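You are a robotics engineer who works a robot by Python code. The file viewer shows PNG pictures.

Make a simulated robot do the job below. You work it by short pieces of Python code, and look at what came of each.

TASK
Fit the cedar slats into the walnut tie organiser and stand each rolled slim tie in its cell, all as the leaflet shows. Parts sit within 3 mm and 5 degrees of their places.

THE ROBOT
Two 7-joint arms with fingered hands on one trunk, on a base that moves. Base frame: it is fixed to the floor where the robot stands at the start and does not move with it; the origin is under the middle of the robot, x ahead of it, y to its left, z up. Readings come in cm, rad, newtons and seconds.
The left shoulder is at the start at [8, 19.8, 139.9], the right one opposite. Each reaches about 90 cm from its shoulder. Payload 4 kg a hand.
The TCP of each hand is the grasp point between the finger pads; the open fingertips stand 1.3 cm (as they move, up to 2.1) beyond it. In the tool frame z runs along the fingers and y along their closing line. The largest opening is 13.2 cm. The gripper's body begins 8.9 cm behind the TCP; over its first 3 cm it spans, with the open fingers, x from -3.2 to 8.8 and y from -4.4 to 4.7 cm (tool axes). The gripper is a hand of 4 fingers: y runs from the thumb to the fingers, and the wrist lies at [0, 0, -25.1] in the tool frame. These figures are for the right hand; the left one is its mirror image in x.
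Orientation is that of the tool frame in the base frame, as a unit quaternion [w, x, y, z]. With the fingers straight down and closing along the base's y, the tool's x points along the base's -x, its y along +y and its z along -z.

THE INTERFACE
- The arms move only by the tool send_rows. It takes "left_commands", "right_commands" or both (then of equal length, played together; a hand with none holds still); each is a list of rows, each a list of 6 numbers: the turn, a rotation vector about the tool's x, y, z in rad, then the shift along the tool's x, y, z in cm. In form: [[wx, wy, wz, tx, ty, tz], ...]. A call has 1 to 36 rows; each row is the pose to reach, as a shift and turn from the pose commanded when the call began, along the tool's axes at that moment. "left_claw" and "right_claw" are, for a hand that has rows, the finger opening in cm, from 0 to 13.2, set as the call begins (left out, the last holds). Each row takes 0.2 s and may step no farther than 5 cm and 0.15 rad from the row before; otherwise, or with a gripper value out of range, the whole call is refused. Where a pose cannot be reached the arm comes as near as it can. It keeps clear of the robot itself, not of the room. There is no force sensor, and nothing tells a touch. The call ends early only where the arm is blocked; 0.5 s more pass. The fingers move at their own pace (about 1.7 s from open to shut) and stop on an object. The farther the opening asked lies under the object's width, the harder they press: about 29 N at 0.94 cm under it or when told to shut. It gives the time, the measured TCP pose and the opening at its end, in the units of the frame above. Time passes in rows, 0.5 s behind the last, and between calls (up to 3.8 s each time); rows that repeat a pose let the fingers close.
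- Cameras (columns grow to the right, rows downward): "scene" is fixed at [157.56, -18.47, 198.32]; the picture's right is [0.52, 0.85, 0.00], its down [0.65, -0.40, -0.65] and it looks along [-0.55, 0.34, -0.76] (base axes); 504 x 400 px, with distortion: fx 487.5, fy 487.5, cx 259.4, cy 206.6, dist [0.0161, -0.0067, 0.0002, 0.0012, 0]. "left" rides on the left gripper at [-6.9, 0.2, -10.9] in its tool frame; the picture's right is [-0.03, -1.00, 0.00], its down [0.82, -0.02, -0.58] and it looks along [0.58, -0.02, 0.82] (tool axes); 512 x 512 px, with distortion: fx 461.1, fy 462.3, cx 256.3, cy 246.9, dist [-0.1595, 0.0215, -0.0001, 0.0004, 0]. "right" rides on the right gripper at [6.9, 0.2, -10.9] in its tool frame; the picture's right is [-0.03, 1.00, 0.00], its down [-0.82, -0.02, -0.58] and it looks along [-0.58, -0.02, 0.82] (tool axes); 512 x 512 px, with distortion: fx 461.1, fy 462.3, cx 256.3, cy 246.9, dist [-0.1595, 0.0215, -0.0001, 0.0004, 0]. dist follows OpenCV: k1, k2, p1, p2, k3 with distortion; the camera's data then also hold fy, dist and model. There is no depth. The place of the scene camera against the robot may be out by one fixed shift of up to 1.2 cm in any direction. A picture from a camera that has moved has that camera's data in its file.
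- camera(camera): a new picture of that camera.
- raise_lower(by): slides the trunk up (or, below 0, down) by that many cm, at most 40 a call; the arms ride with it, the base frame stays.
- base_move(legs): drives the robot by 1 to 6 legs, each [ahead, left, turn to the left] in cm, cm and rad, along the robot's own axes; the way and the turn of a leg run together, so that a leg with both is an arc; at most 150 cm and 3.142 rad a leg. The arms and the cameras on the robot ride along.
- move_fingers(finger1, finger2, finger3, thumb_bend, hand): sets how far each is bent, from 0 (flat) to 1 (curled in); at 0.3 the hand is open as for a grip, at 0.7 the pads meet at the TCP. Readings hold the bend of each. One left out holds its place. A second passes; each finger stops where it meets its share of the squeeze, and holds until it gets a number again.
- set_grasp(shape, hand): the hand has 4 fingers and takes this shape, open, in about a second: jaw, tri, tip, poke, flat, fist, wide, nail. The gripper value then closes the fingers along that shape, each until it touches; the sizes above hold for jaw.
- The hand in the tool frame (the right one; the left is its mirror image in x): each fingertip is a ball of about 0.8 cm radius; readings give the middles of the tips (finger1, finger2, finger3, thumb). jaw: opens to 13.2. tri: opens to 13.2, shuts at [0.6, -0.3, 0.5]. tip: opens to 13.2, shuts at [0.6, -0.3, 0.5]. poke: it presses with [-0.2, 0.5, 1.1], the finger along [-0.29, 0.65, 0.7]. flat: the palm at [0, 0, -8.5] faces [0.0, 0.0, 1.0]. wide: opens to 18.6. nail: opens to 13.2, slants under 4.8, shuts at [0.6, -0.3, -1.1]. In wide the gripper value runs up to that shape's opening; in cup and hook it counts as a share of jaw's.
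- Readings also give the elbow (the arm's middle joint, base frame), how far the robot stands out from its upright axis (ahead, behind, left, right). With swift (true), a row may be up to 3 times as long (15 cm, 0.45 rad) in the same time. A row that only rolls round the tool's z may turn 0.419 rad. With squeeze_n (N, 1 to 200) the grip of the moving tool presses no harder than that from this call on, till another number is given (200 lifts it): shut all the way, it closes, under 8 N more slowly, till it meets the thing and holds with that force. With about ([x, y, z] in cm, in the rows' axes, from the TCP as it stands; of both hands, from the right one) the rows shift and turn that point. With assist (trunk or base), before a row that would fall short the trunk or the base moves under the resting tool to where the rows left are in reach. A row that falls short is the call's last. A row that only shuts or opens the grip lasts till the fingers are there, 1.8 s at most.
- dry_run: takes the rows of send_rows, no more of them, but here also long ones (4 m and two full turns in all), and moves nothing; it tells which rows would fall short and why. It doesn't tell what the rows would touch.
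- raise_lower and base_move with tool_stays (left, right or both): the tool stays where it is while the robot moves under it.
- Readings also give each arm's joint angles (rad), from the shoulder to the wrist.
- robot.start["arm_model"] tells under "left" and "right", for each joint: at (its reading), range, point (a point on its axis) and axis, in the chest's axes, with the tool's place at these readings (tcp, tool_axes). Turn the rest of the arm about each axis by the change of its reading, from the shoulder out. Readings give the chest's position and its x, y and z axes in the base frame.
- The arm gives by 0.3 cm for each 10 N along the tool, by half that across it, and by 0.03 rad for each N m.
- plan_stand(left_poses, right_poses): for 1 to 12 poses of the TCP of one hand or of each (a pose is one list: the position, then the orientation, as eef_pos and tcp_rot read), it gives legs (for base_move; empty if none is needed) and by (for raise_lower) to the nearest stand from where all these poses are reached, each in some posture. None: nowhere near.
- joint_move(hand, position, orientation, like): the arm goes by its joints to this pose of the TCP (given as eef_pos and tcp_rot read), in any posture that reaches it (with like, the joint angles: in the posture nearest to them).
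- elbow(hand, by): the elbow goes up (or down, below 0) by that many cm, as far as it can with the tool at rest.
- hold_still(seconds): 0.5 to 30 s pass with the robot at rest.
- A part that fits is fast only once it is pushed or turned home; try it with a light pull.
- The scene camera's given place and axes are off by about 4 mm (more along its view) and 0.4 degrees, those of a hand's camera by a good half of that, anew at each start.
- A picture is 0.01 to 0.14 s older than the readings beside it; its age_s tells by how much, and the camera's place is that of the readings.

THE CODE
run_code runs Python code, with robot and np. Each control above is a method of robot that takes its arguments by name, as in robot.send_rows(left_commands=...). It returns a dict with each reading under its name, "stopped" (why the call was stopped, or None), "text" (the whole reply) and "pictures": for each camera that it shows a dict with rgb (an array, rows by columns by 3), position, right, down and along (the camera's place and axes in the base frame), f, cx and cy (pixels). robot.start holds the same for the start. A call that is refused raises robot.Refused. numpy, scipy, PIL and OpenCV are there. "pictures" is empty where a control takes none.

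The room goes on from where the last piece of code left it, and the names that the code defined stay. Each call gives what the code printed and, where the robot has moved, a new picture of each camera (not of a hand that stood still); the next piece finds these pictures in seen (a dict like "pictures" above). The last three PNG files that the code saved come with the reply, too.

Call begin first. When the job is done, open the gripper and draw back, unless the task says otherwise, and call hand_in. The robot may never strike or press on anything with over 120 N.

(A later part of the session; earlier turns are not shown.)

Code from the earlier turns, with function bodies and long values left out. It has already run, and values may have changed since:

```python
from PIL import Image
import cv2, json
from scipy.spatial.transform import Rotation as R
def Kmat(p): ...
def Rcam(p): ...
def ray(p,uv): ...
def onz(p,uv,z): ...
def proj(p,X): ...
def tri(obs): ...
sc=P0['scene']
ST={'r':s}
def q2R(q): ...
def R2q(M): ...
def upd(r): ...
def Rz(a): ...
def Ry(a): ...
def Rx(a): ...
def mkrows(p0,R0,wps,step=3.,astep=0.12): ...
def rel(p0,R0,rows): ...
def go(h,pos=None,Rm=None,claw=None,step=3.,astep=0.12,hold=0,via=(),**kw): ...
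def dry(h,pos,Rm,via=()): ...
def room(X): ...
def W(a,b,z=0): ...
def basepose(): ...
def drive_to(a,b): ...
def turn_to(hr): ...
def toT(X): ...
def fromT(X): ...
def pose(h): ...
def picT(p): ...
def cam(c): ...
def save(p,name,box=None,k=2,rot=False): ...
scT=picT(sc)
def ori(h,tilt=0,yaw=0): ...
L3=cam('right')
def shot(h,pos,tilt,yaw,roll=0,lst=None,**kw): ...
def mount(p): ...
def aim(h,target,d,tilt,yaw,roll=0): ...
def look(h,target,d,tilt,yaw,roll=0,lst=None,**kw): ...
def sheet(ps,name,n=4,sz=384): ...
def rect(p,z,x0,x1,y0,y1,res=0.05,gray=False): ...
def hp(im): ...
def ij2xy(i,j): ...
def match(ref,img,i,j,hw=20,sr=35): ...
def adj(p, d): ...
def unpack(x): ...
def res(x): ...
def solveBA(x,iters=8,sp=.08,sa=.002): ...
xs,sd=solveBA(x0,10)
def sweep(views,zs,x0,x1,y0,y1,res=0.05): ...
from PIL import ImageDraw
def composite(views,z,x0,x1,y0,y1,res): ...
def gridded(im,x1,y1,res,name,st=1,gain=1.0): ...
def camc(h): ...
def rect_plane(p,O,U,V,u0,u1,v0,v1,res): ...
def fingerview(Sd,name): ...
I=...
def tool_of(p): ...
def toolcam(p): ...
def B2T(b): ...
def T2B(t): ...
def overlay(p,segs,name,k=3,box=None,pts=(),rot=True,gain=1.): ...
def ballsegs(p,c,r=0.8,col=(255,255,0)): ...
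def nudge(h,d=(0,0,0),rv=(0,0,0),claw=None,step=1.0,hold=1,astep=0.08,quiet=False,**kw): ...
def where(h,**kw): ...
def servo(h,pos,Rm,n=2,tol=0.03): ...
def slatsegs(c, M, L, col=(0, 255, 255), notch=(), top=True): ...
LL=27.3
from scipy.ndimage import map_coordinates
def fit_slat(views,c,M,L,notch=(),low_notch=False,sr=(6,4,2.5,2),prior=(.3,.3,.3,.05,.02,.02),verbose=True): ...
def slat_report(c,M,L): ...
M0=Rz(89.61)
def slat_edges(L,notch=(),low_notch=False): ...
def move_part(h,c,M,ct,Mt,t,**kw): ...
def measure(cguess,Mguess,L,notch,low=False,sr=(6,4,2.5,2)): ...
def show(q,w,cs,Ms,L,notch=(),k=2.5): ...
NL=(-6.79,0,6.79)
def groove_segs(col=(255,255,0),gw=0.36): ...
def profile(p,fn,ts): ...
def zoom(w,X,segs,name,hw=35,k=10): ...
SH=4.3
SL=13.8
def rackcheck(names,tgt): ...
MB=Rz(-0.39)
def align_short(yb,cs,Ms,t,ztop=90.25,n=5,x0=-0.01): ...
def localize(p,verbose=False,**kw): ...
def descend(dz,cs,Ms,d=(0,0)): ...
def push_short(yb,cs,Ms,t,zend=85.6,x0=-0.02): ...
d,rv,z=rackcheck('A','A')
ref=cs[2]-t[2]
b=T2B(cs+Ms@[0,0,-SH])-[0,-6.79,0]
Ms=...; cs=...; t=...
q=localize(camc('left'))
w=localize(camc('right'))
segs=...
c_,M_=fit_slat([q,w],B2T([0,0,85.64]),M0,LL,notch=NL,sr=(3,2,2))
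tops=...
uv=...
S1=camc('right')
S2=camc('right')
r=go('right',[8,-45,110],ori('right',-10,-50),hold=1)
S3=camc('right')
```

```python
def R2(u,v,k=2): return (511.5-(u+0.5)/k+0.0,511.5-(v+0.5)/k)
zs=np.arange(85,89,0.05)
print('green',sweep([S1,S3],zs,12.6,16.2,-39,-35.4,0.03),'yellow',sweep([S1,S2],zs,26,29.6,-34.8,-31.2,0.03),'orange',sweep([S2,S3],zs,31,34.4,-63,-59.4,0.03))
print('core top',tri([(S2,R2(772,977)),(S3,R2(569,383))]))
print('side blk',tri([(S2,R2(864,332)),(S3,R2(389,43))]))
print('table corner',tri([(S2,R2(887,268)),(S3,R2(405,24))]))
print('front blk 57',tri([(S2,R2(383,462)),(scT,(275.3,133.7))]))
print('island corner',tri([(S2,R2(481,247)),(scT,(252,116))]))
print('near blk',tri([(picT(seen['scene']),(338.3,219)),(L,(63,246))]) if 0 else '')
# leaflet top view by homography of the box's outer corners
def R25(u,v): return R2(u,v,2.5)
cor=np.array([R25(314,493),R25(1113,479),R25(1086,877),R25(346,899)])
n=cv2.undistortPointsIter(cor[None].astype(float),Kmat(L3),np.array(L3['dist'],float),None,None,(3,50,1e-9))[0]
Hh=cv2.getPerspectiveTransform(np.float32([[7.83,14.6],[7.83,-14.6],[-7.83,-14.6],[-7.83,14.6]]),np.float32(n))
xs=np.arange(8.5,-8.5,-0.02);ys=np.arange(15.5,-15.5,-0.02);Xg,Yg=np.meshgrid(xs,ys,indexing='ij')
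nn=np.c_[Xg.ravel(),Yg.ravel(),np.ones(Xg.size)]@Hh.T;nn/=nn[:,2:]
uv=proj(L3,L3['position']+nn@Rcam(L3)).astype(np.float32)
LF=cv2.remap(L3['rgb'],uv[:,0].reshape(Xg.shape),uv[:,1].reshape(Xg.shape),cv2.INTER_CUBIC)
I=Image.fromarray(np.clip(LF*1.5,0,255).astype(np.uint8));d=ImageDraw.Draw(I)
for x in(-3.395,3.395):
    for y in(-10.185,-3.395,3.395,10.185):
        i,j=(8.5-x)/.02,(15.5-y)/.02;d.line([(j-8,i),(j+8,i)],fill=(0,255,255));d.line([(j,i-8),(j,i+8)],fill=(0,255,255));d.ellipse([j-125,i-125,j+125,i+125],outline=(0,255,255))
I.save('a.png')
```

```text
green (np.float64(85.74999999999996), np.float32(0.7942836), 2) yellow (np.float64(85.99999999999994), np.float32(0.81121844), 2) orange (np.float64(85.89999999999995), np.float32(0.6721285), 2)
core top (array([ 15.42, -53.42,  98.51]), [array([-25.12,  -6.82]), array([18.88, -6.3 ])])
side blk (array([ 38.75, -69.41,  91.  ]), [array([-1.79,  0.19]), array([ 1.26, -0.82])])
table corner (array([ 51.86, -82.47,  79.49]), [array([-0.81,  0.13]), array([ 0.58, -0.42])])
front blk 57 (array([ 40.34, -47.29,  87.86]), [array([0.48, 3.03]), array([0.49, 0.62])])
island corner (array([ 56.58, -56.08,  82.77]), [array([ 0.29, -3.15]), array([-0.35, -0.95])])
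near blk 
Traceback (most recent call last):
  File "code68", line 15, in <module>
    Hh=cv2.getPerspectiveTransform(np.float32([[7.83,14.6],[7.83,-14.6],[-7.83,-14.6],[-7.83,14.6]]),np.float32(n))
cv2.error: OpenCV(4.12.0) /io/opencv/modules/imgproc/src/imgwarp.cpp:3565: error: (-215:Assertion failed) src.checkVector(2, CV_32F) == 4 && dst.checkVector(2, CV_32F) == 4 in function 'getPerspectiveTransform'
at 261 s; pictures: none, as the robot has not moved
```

```python
n=cv2.undistortPointsIter(cor[:,None].astype(float),Kmat(L3),np.array(L3['dist'],float),None,None,(3,50,1e-9))[:,0]
Hh=cv2.getPerspectiveTransform(np.float32([[7.83,14.6],[7.83,-14.6],[-7.83,-14.6],[-7.83,14.6]]),np.float32(n))
xs=np.arange(8.5,-8.5,-0.02);ys=np.arange(15.5,-15.5,-0.02);Xg,Yg=np.meshgrid(xs,ys,indexing='ij')
nn=np.c_[Xg.ravel(),Yg.ravel(),np.ones(Xg.size)]@Hh.T;nn/=nn[:,2:]
uv=proj(L3,L3['position']+nn@Rcam(L3)).astype(np.float32)
LF=cv2.remap(L3['rgb'],uv[:,0].reshape(Xg.shape),uv[:,1].reshape(Xg.shape),cv2.INTER_CUBIC)
I=Image.fromarray(np.clip(LF*1.5,0,255).astype(np.uint8));d=ImageDraw.Draw(I)
for x in(-3.395,3.395):
    for y in(-10.185,-3.395,3.395,10.185):
        i,j=(8.5-x)/.02,(15.5-y)/.02;d.line([(j-8,i),(j+8,i)],fill=(0,255,255));d.line([(j,i-8),(j,i+8)],fill=(0,255,255));d.ellipse([j-125,i-125,j+125,i+125],outline=(0,255,255))
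I.save('a.png')
gridded(rect(S1,85.9,10,42,-43,-15,0.025),42,-15,0.025,'b.png')
```

```text
at 261 s; pictures: a.png, b.png
```

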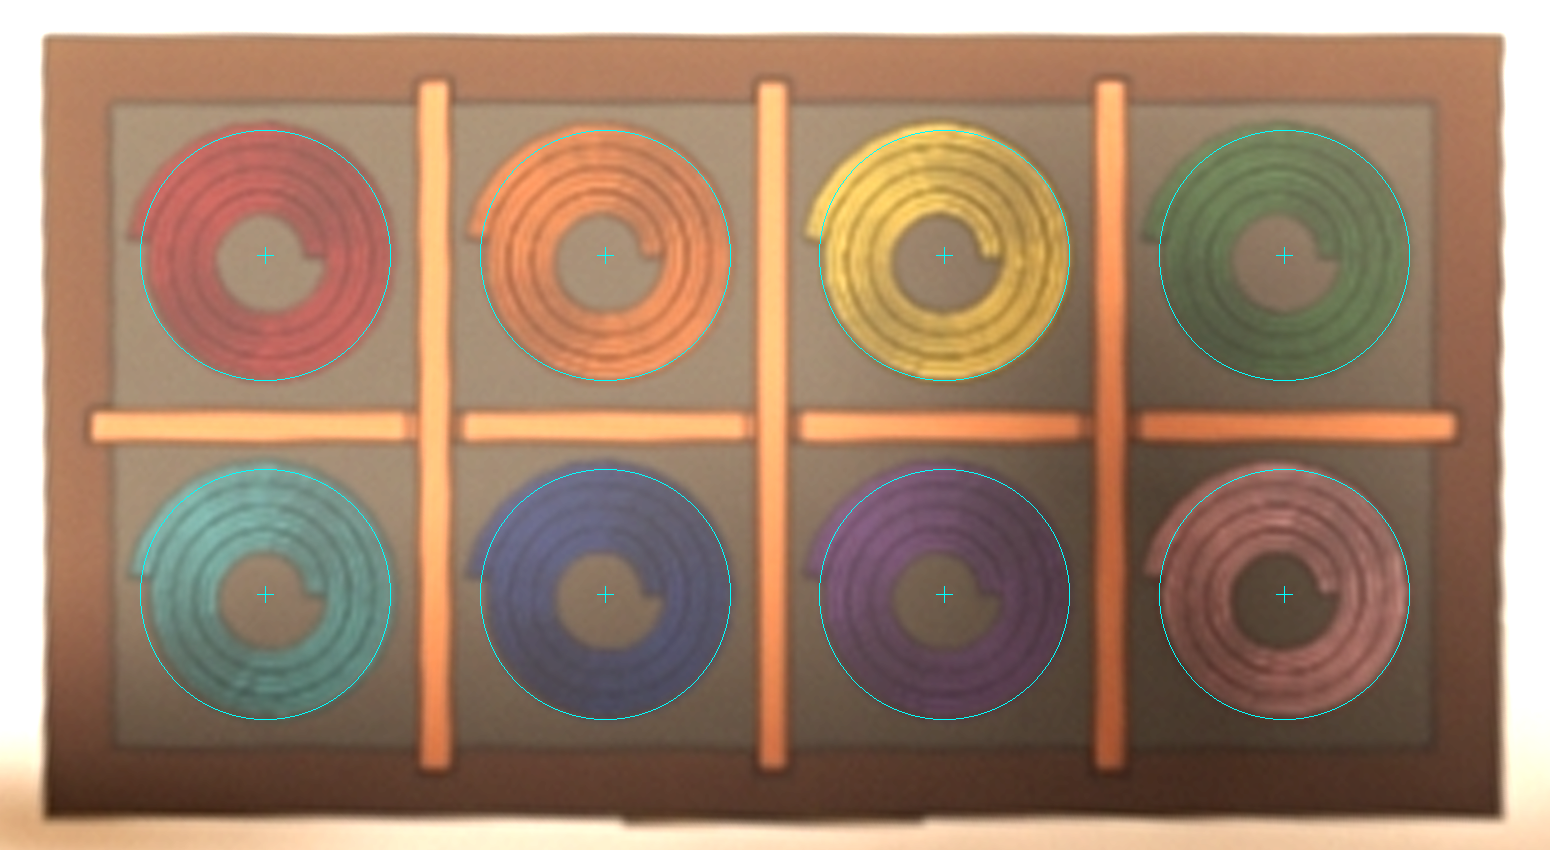

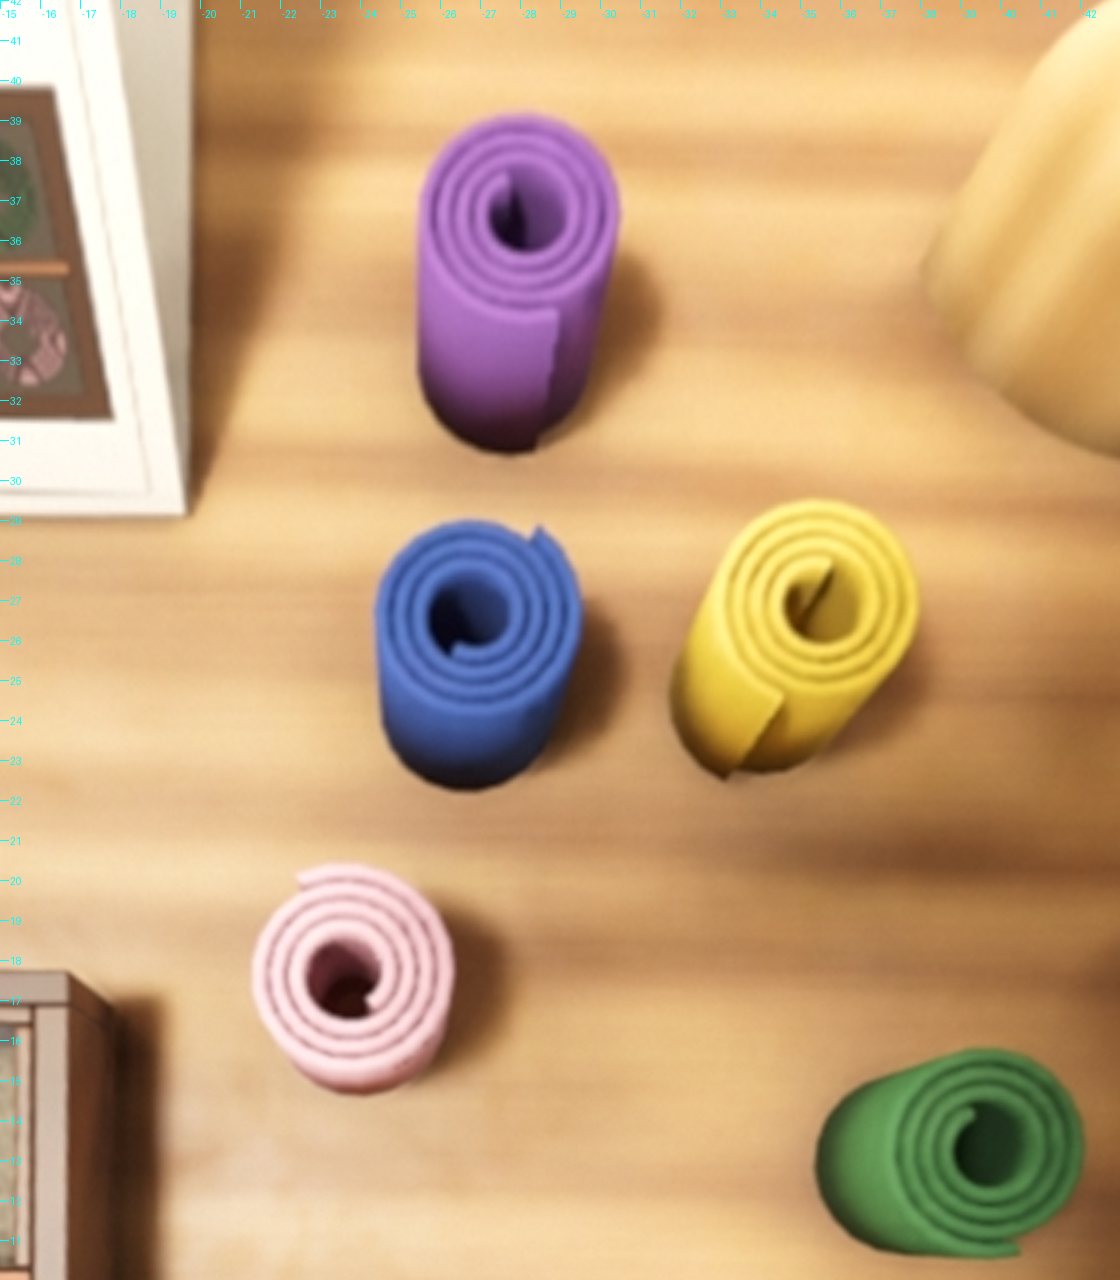

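```python
TIE=dict(r0=0.90,pitch=0.472,span=np.radians(1253),hw=0.21,H=6.05)
# tie frame: origin at top centre, tail along +x; s = angle back from the tail (0..span)
def spiral(s,off=0.):
    r=TIE['r0']+TIE['pitch']*(TIE['span']-s)/(2*np.pi)+off
    return np.c_[r*np.cos(-s),r*np.sin(-s),np.zeros_like(s)]
def tiesegs(c,M,col=(0,255,255),body=True):
    S=[];W_=lambda P:c+P@M.T
    P=W_(spiral(np.linspace(0,2*np.pi,37),TIE['hw']+.02));S+=[(P[i],P[i+1],col) for i in range(36)]
    if body:
        Q=P-M[:,2]*TIE['H'];S+=[(Q[i],Q[i+1],(255,255,0)) for i in range(36)]
    P=W_(spiral(np.linspace(TIE['span']-2*np.pi,TIE['span'],25),-TIE['hw']-.02));S+=[(P[i],P[i+1],col) for i in range(24)]
    for s_ in(0.,TIE['span']): S.append((W_(spiral(np.array([s_]),-.3))[0],W_(spiral(np.array([s_]),.3))[0],(255,0,255)))
    return S
def _logim(p,sig=0.6): return cv2.GaussianBlur(np.log(p['rgb'].astype(np.float32)+12),(0,0),sig)
def _samp(im,p,X):
    u=proj(p,X);return np.stack([map_coordinates(im[:,:,c],u[:,::-1].T,order=1,mode='nearest') for c in range(3)],1)
SG=np.linspace(0.25,TIE['span']-2*np.pi-0.25,150)
def ridge_score(ims,views,c,M):
    t=0
    for im,p in zip(ims,views):
        g=_samp(im,p,c+spiral(SG,-TIE['pitch']/2)@M.T).mean(1);a=_samp(im,p,c+spiral(SG)@M.T).mean(1);b=_samp(im,p,c+spiral(SG,-TIE['pitch'])@M.T).mean(1)
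        t+=np.clip(np.minimum(a,b)*.5+(a+b)*.25-g,-.12,.12).mean()
    return t/len(views)
def end_yaw(ims,views,c,M,rng=25):
    A=np.radians(np.arange(-rng,rng+.1,0.5));out=[]
    for s0 in(0.,TIE['span']):
        tot=0
        for im,p in zip(ims,views):
            v=np.mean([_samp(im,p,c+spiral(s0-A,o)@M.T) for o in(-.08,0,.08)],0)
            k=4 if s0==0 else 10
            g=np.zeros(len(A));g[k:-k]=np.linalg.norm(v[2*k:]-v[:-2*k],axis=1);tot=tot+g
        j=np.argmax(tot);w=np.clip(tot-0.7*tot[j],0,None)*(abs(np.arange(len(A))-j)<14);out.append((np.degrees((w*A).sum()/w.sum()),tot[j]/len(views)))
    return out
from scipy.optimize import minimize
def fit_tie(views,c,M,free='xy',search=0.5,yaw=True,verbose=True,rng=25):
    ims=[_logim(p) for p in views];c=np.array(c,float)
    if search:
        g=np.arange(-search,search+.01,0.1)
        best=max((ridge_score(ims,views,c+[a,b,0],M),a,b) for a in g for b in g);c=c+[best[1],best[2],0]
    idx={'xy':[0,1],'xyz':[0,1,2],'all':[0,1,2,3,4]}[free]
    for it in range(2):
        def mk(x):
            v=np.zeros(5);v[idx]=x;return c+v[:3],R.from_rotvec([v[3]*.3,v[4]*.3,0]).as_matrix()@M
        x0=np.zeros(len(idx));so=minimize(lambda x:-ridge_score(ims,views,*mk(x)),x0,method='Nelder-Mead',options=dict(initial_simplex=np.vstack([x0,np.eye(len(idx))*0.07]),xatol=2e-3,fatol=1e-5))
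        c,M=mk(so.x);e=end_yaw(ims,views,c,M,rng)
        if yaw and it==0: M=M@Rz(e[0][0])
    if verbose: print('tie',c,'tail',round(tail(M),1),'tilt',np.round(np.degrees(M[:2,2]),1),'score',round(-so.fun,3),'ends',np.round(e,2).tolist())
    return c,M
def tail(M): return float(np.degrees(np.arctan2(M[1,0],M[0,0])))
def tieview(p,c,M,res=0.015,mark=True):
    im=rect(p,c[2],c[0]-3.5,c[0]+3.5,c[1]-3.5,c[1]+3.5,res);im=np.clip(im*(170/np.percentile(im.max(2),70)),0,255).astype(np.uint8);I=Image.fromarray(im);d=ImageDraw.Draw(I)
    if mark:
        for a,b,col in tiesegs(c,M,body=False):
            a=p['position']+(a-p['position'])*(c[2]-p['position'][2])/(a[2]-p['position'][2]);b=p['position']+(b-p['position'])*(c[2]-p['position'][2])/(b[2]-p['position'][2])
            d.line([((c[1]+3.5-a[1])/res,(c[0]+3.5-a[0])/res),((c[1]+3.5-b[1])/res,(c[0]+3.5-b[0])/res)],fill=col)
    return np.array(I)[:466,:466]
TP={};ims_=[]
for n,(x,y,a) in dict(pink=(17.7,-23.75,29),blue=(26.7,-26.8,-38),purple=(36.6,-28.05,-161),yellow=(26.9,-35.4,158),green=(13.25,-39.7,-163.5)).items():
    TP[n]=fit_tie([S1],[x,y,85.9],Rz(a));ims_.append(tieview(S1,*TP[n]))
Image.fromarray(np.vstack([np.hstack(ims_[:3]),np.hstack(ims_[3:]+ims_[:1])])).save('a.png')
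overlay(S1,sum([tiesegs(*TP[n]) for n in TP],[]),'b.png',k=2.5);
```

```text
tie [ 17.71 -23.66  85.9 ] tail 27.4 tilt [0. 0.] score 0.098 ends [[0.04, 0.18], [-3.43, 2.03]]
tie [ 26.68 -26.8   85.9 ] tail -37.5 tilt [0. 0.] score 0.106 ends [[0.01, 0.6], [-0.95, 1.7]]
tie [ 36.66 -28.04  85.9 ] tail -160.1 tilt [0. 0.] score 0.064 ends [[-0.02, 0.29], [-5.78, 0.38]]
tie [ 26.96 -35.47  85.9 ] tail 159.2 tilt [0. 0.] score 0.086 ends [[-0.02, 0.47], [-2.86, 0.77]]
tie [ 13.32 -39.7   85.9 ] tail -163.5 tilt [0. 0.] score 0.114 ends [[-0.01, 0.31], [-1.87, 1.0]]
at 261 s; pictures: a.png, b.png
```

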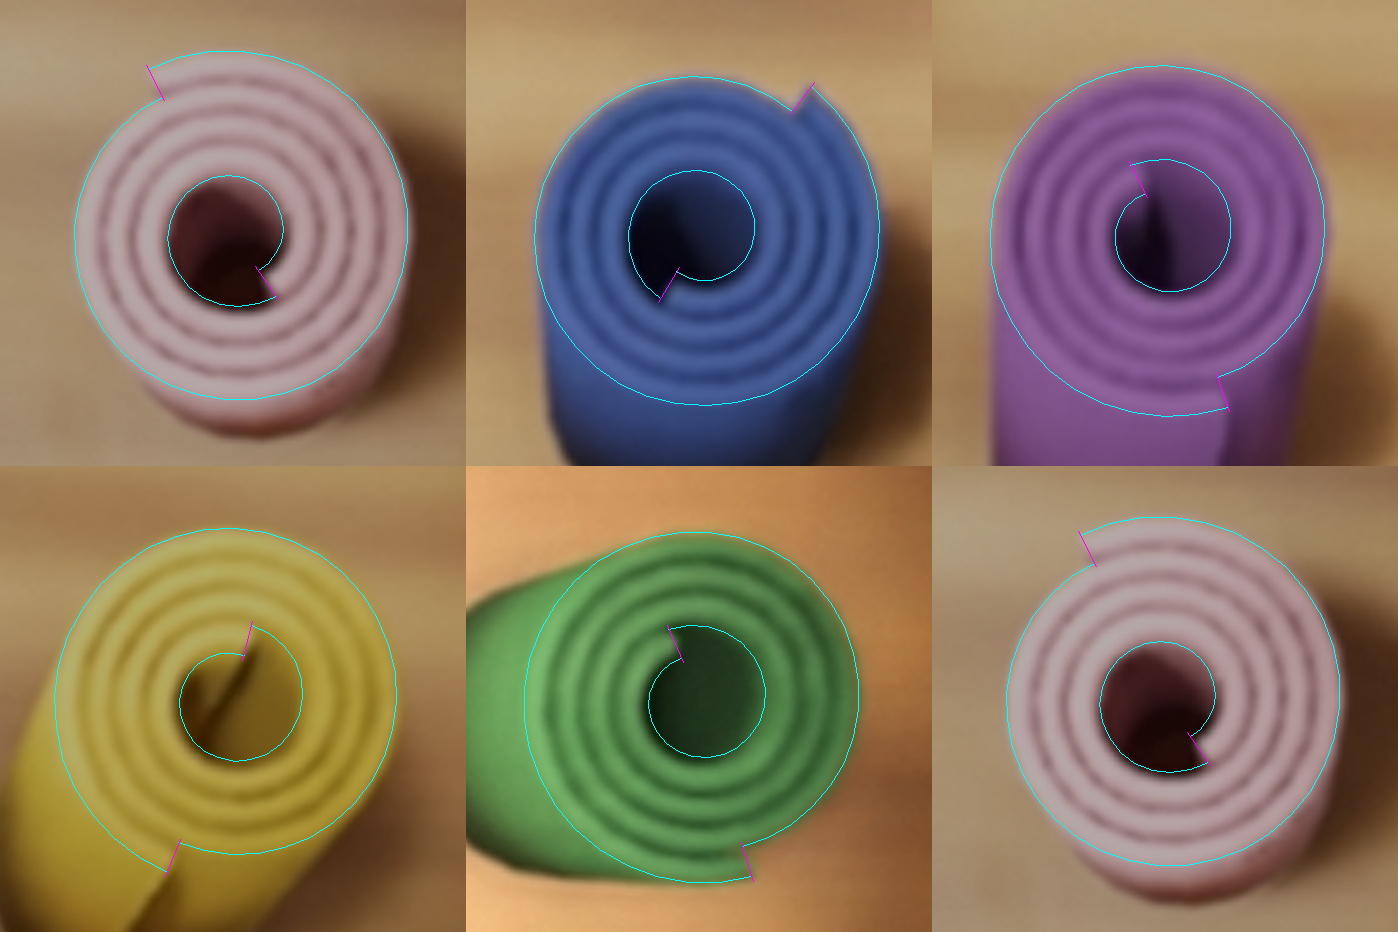

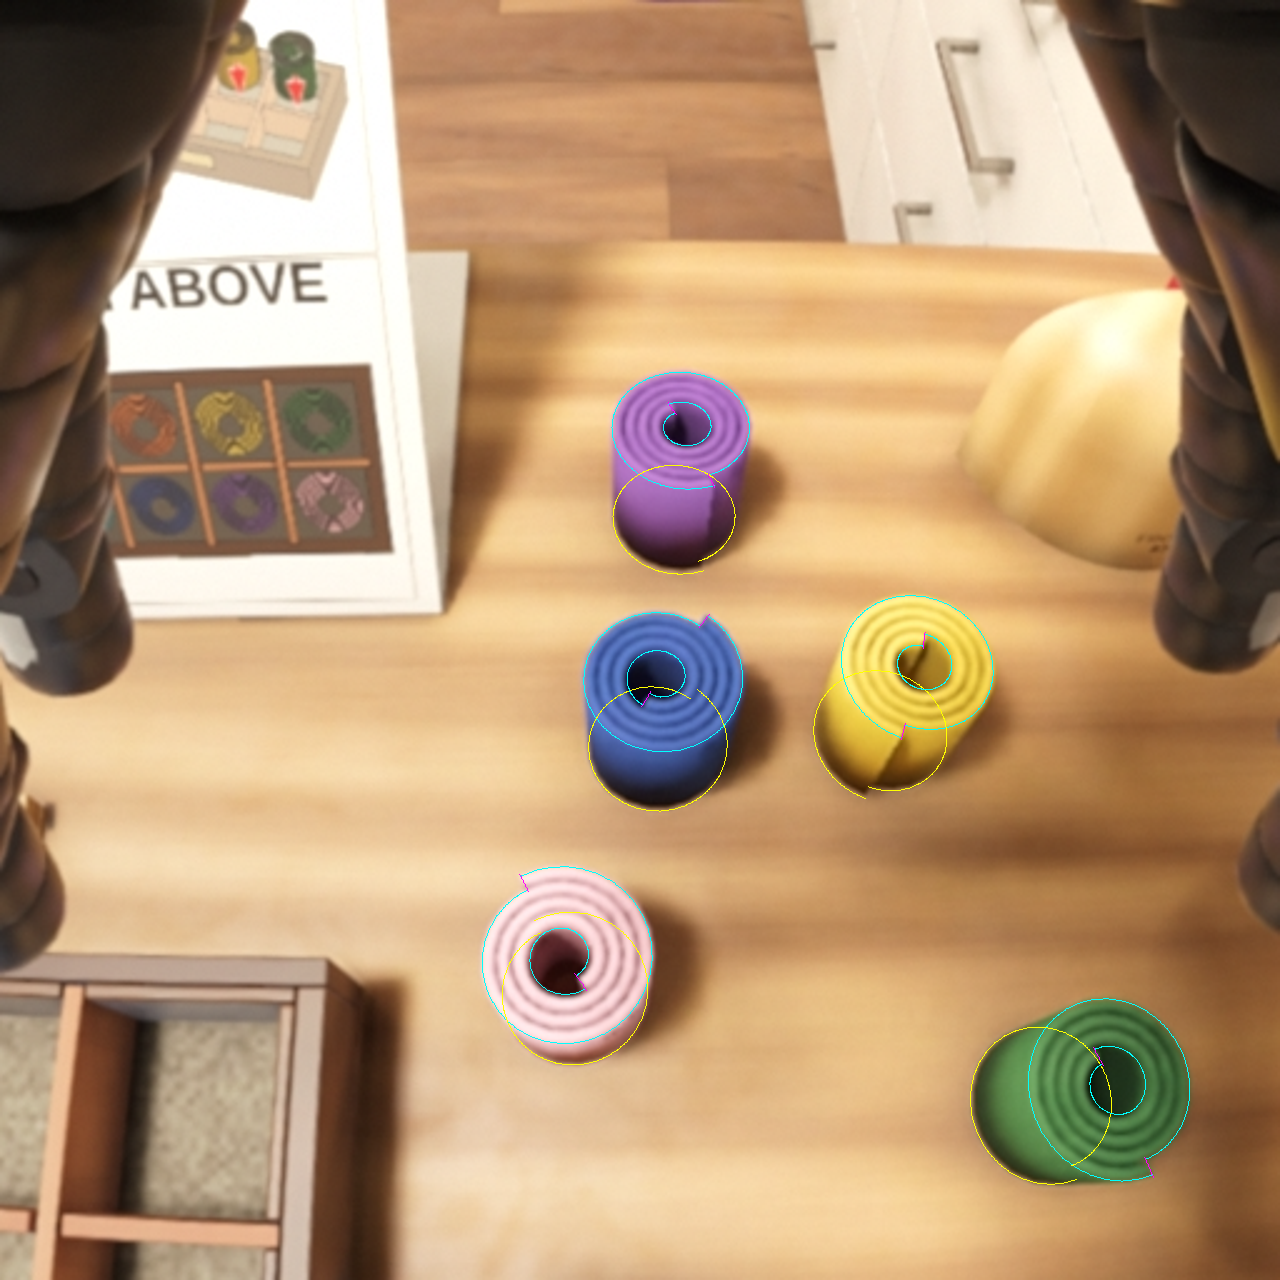

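```python
print('core top',tri([(S2,R2(878,957)),(S3,R2(569,383))]))
print('core bottom',tri([(S2,R2(772,977)),(S3,R2(556,513))]))
X,_=tri([(S2,R2(772,977)),(S3,R2(556,513))]);zt=X[2]
print('rim',[onz(S3,R2(*uv),zt) for uv in [(459,510),(520,650),(650,697),(790,640),(862,490)]])
X,_=tri([(S2,R2(878,957)),(S3,R2(569,383))]);print('core',[onz(S3,R2(*uv),X[2]) for uv in [(569,383),(697,476),(832,334),(706,252)]])
for z in (89,90,91,92): print(z,[onz(S2,R2(*uv),z) for uv in [(240,515),(383,440),(500,424)]])
print([onz(S2,R2(*uv),79.9) for uv in [(400,660),(300,620),(520,590)]])
for n,p,uv,a in [('orange',S2,(801,551),-150),('teal',S2,(683,331),-10),('red',S2,(463,392),180)]: print(n,onz(p,R2(*uv),85.9))
G=TP['green'][0]
Rg=ori('right',0,113.7)
print(dry('right',G+[0,0,7],Rg,via=[(np.array([15,-39,106]),ori('right',0,20)),(G+[0,0,16],Rg)]))
```

```text
core top (array([ 15.6 , -55.69,  96.57]), [array([1.26, 0.02]), array([-0.82,  0.52])])
core bottom (array([ 15.76, -55.69,  86.68]), [array([-1.22, -0.1 ]), array([ 0.89, -0.48])])
rim [array([ 18.93, -53.18,  86.68]), array([ 12.93, -50.18,  86.68]), array([  7.83, -52.04,  86.68]), array([  4.9 , -57.6 ,  86.68]), array([  6.25, -65.52,  86.68])]
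core [array([ 15.62, -55.62,  96.57]), array([ 10.39, -55.57,  96.57]), array([ 10.08, -63.3 ,  96.57]), array([ 15.51, -63.36,  96.57])]
89 [array([ 38.34, -40.96,  89.  ]), array([ 40.33, -47.47,  89.  ]), array([ 39.72, -52.52,  89.  ])]
90 [array([ 37.67, -41.12,  90.  ]), array([ 39.59, -47.43,  90.  ]), array([ 39.  , -52.33,  90.  ])]
91 [array([ 36.99, -41.29,  91.  ]), array([ 38.86, -47.39,  91.  ]), array([ 38.29, -52.13,  91.  ])]
92 [array([ 36.32, -41.45,  92.  ]), array([ 38.12, -47.36,  92.  ]), array([ 37.57, -51.94,  92.  ])]
[array([ 34.14, -45.83,  79.9 ]), array([ 37.56, -41.53,  79.9 ]), array([ 36.12, -52.44,  79.9 ])]
orange [ 31.59 -64.05  85.9 ]
teal [ 45.03 -63.77  85.9 ]
red [ 44.29 -51.93  85.9 ]
every row is in reach
right fingertips at the last pose, as now bent (base frame): [[84.6, 62.5, 92.5], [87.3, 60.0, 92.5], [77.3, 49.1, 92.5], [74.7, 51.5, 92.5]]
at 261 s; pictures: scene
```

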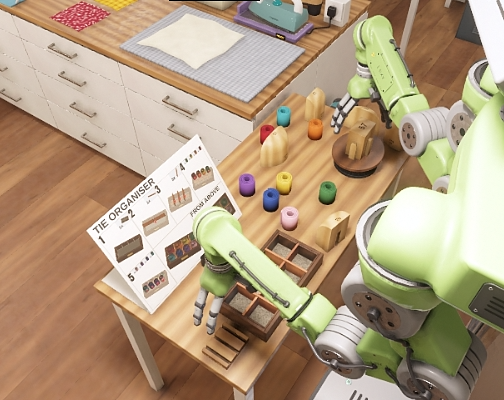

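```python
r=go('right',G+[0,0,7],Rg,claw=6.4,via=[(np.array([15,-39,106]),ori('right',0,20)),(G+[0,0,16],Rg)],hold=2)
print(r['right_joint angles'],toT(r['right_elbow']))
h1=camc('right');c,M=fit_tie([h1],*TP['green'])
nudge('right',(0,0,-4),hold=2)
h2=camc('right');c2,M2=fit_tie([h2],c,M)
c3,M3=fit_tie([h2,h1,S1,S3],c2,M2,free='xyz',search=0)
Image.fromarray(np.hstack([tieview(h1,c,M),tieview(h2,c2,M2),tieview(h2,c2,M2,mark=False)])).save('a.png')
overlay(h2,tiesegs(c2,M2),'b.png',k=2);
```

```text
right at [ 13.38 -39.59  93.03] err [0.06 0.11 0.13] ang 0.16 open 6.35
[0.469, -0.305, 1.311, 0.675, 2.443, 2.07, -1.606] [-13.81 -25.31 118.63]
tie [ 13.35 -39.58  85.9 ] tail -162.4 tilt [0. 0.] score 0.12 ends [[-0.0, 1.52], [-2.18, 1.88]]
right now [ 13.32 -39.62  89.06] open 6.35
tie [ 13.03 -39.85  85.9 ] tail -149.6 tilt [0. 0.] score -0.005 ends [[0.12, 0.03], [-17.82, 0.04]]
tie [ 12.8  -39.63  86.16] tail -155.2 tilt [0. 0.] score 0.005 ends [[0.19, 0.22], [-16.07, 0.34]]
at 269 s; pictures: scene, right, a.png, b.png
```

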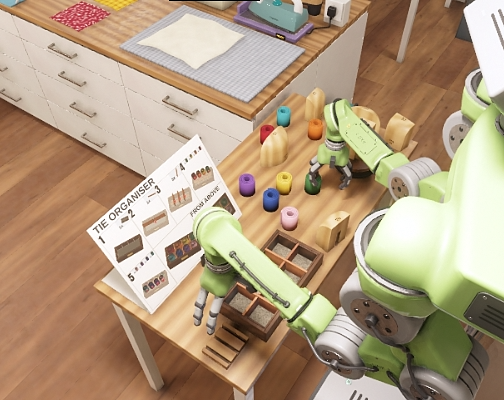

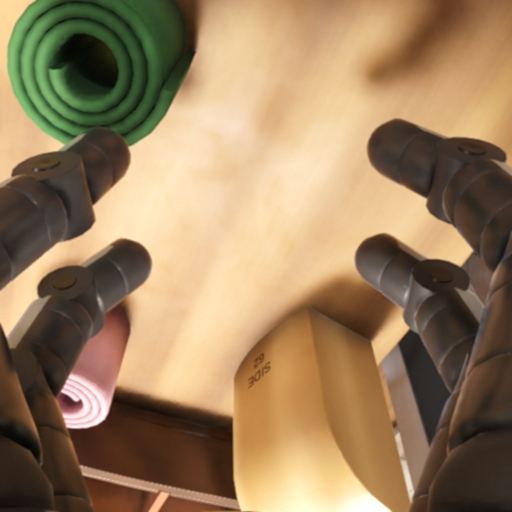

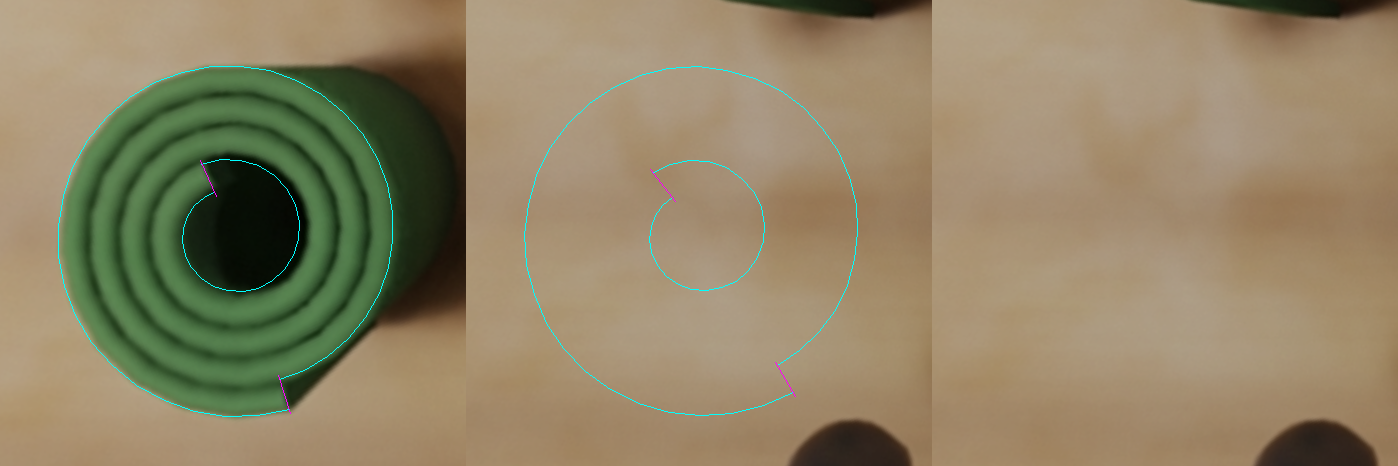

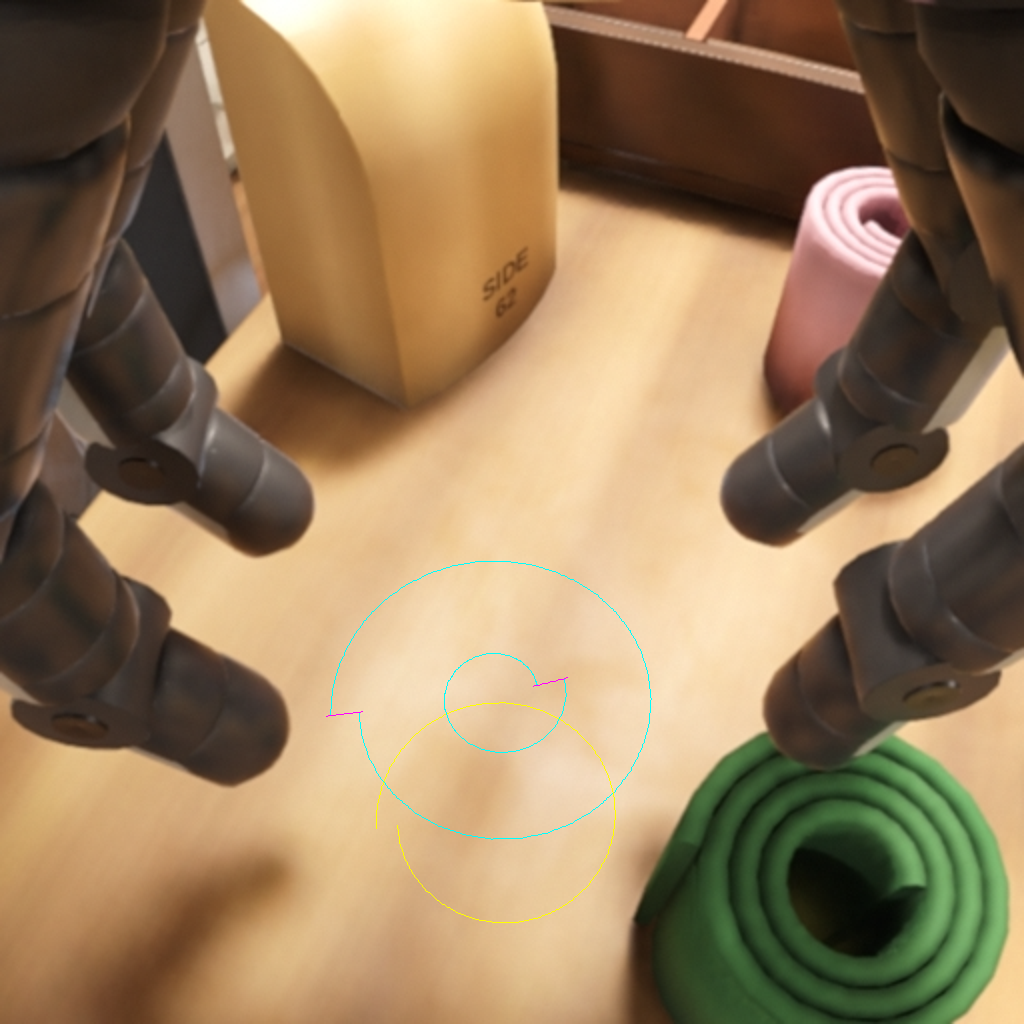

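```python
print(ST['r']['text'])
segs=sum([tiesegs(*TP[n]) for n in ('green','pink','yellow')],[])
overlay(h1,segs,'a.png',k=2);
h3=camc('right');overlay(h3,segs,'b.png',k=2)
print(h1['position'],h2['position'],h3['position'],h1['along'],h2['along'],h3['along'])
print(onz(h3,(83,68),85.9))
scn=cam('scene');A_=Image.fromarray(scn['rgb']).crop((230,110,380,260)).resize((750,750),Image.LANCZOS);B_=Image.fromarray(sc['rgb']).crop((230,110,380,260)).resize((750,750),Image.LANCZOS)
Image.fromarray(np.hstack([np.array(B_),np.array(A_)])).save('c.png')
```

```text
time: 268.4
left_eef_pos: [107.49, 4.39, 102.9]
left_tcp_rot: [0.003, -0.208, 0.978, -0.001]
left_opening: 13.12
left_shape: jaw
left_bend: [0.29, 0.29, 0.3, 0.31]
left_fingertips: [[-1.79, 7.47, 0.48], [1.77, 7.41, 0.55], [1.82, -7.4, 0.63], [-1.84, -7.46, 0.53]]
left_joint angles: [-0.026, -0.735, 1.539, 1.182, 2.04, 2.641, 0.517]
left_elbow: [135.14, 15.01, 118.93]
right_eef_pos: [80.96, 55.7, 89.06]
right_tcp_rot: [0.001, 0.359, 0.933, -0.001]
right_opening: 6.35
right_shape: jaw
right_bend: [0.51, 0.51, 0.51, 0.51]
right_fingertips: [[1.78, 4.01, 0.6], [-1.8, 3.96, 0.56], [-1.75, -3.97, 0.64], [1.81, -3.99, 0.54]]
right_joint angles: [0.473, -0.272, 1.194, 0.677, 2.508, 1.95, -1.543]
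right_elbow: [111.56, 53.59, 116.95]
right joints allow a turn about the tool's z of: [4.712, -1.571]
trunk travel left (down, up): [-81.5, 2.5]
robot x, y, heading: [137.68, 37.66, -2.74]
stands out: [52.9, 27.5, 27.5, 47.8]
chest position: [137.52, 37.77, 140.44]
chest axes: [[-0.9205, -0.3907, -0.0016], [0.3907, -0.9205, 0.0005], [-0.0017, -0.0002, 1.0]]
[ 15.94 -45.79 103.84] [ 15.71 -45.81  99.81] [ 15.71 -45.81  99.81] [-0.22  0.54 -0.82] [-0.22  0.53 -0.82] [-0.22  0.53 -0.82]
[ 19.31 -40.8   85.9 ]
at 269 s; pictures: a.png, b.png, c.png
```

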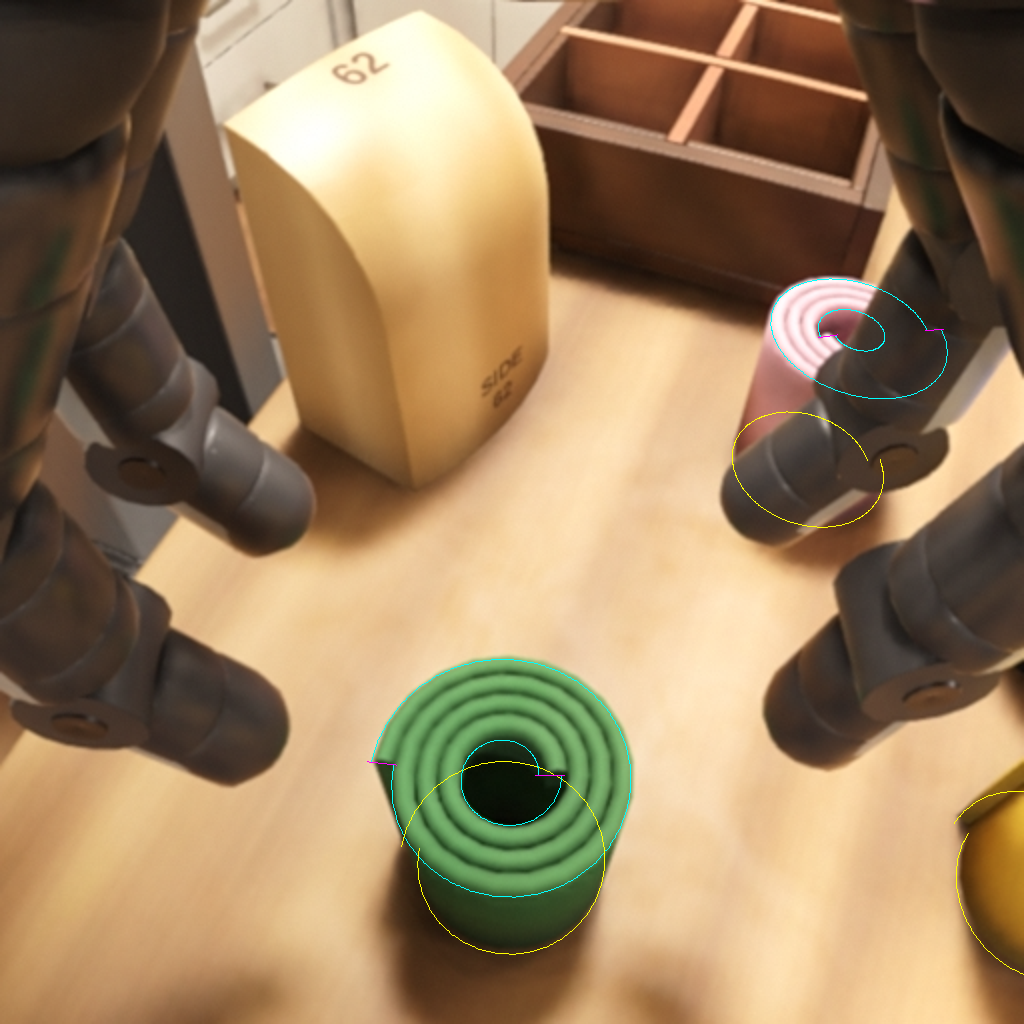

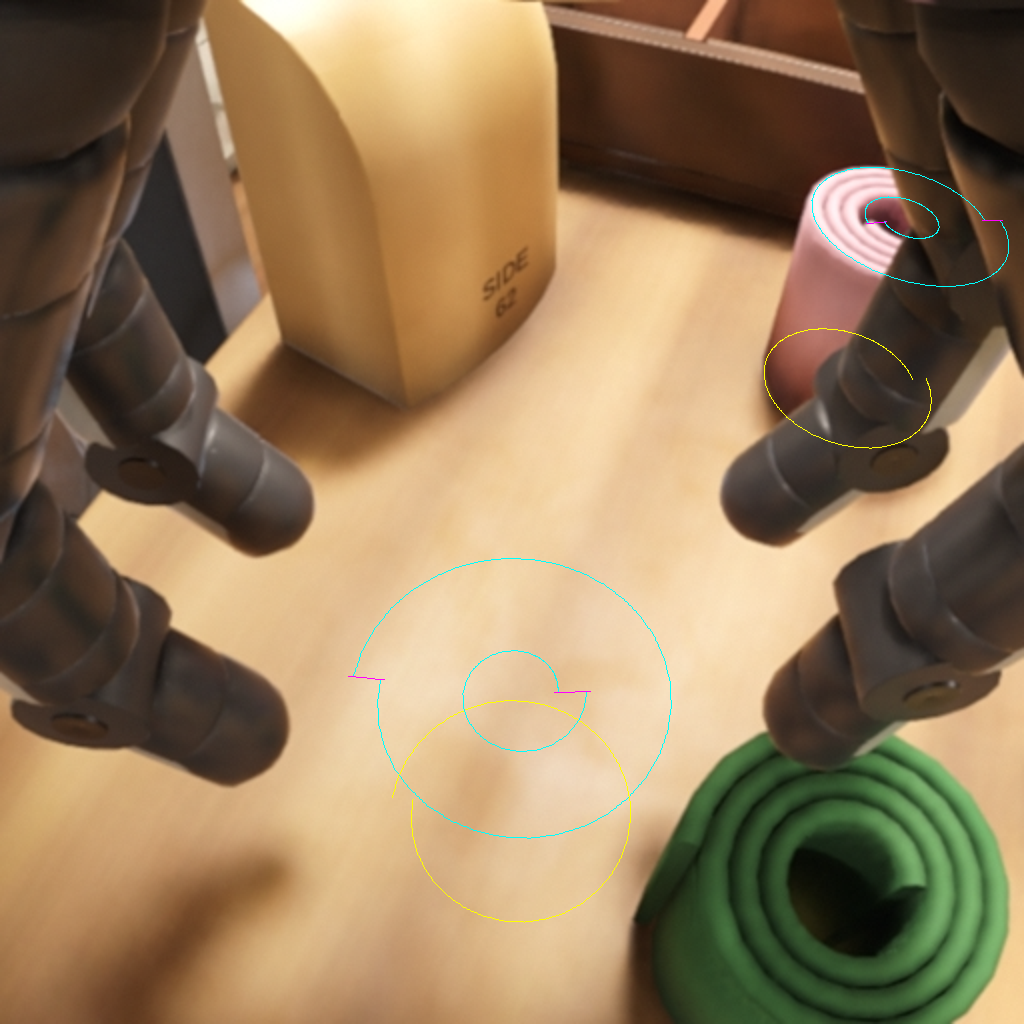

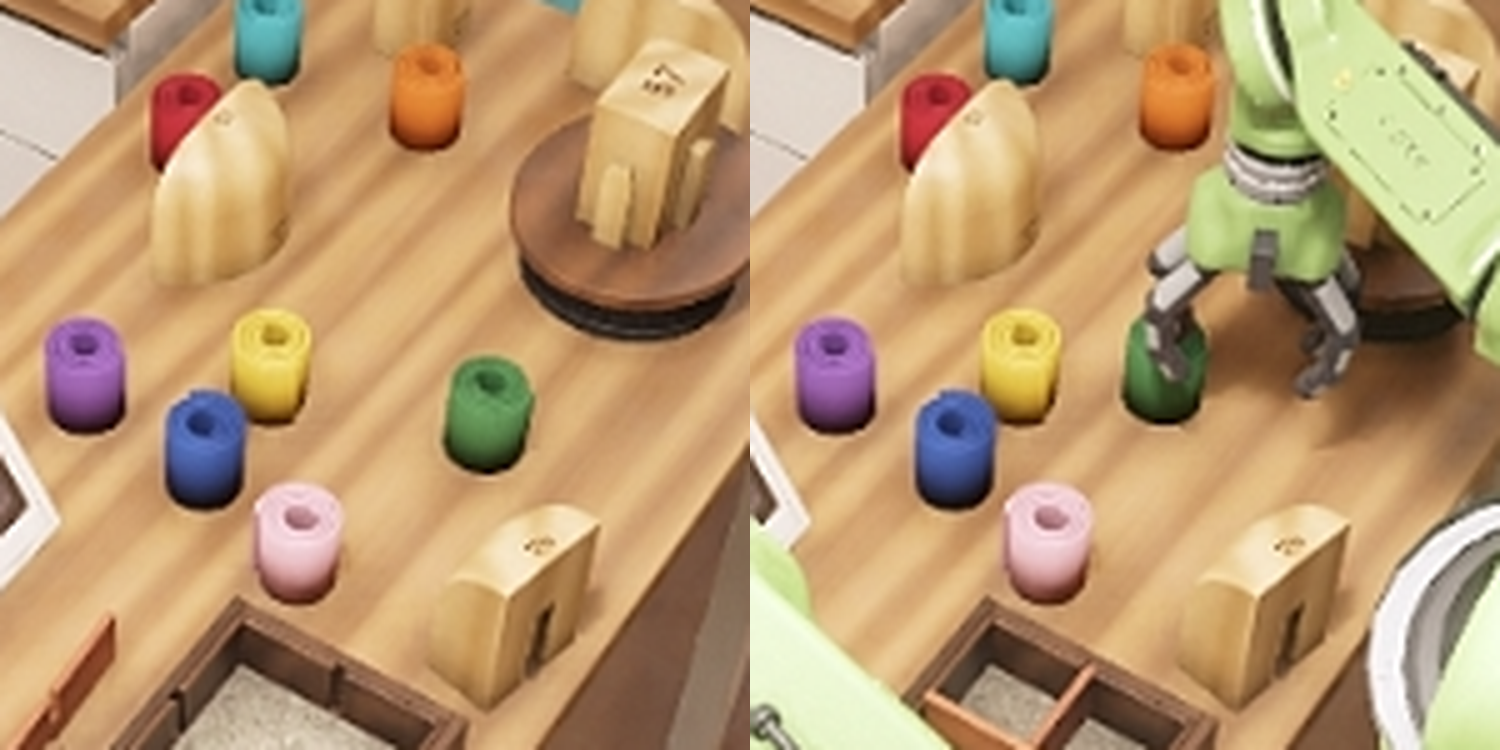

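```python
nudge('right',(0,0,4),hold=0,quiet=True)
r=go('right',[19.3,-40.8,92.9],Rg,hold=2)
h1=camc('right');c,M=fit_tie([h1],[19.3,-40.8,85.9],Rz(-163),search=0.8)
t,Mt=tool_of(h1)
nudge('right',(c[0]-t[0],c[1]-t[1],-4),hold=2)
h2=camc('right');c2,M2=fit_tie([h2],c,M)
c3,M3=fit_tie([h2],c2,M2,free='xyz',search=0)
Image.fromarray(np.hstack([tieview(h1,c,M),tieview(h2,c2,M2),tieview(h2,c2,M2,mark=False)])).save('a.png')
overlay(h2,tiesegs(c2,M2),'b.png',k=2);
```

```text
right at [ 19.16 -40.6   93.13] err [-0.14  0.2   0.23] ang 0.25 open 6.35
tie [ 19.14 -40.61  85.9 ] tail -171.5 tilt [0. 0.] score 0.12 ends [[-0.05, 1.43], [-4.26, 1.86]]
right now [ 19.3  -40.91  89.11] open 6.35
tie [ 19.21 -40.69  85.9 ] tail -171.8 tilt [0. 0.] score 0.12 ends [[-0.0, 2.14], [-2.4, 1.83]]
tie [ 19.21 -40.69  85.9 ] tail -171.8 tilt [0. 0.] score 0.12 ends [[-0.0, 2.14], [-2.4, 1.83]]
at 273 s; pictures: scene, right, a.png, b.png
```

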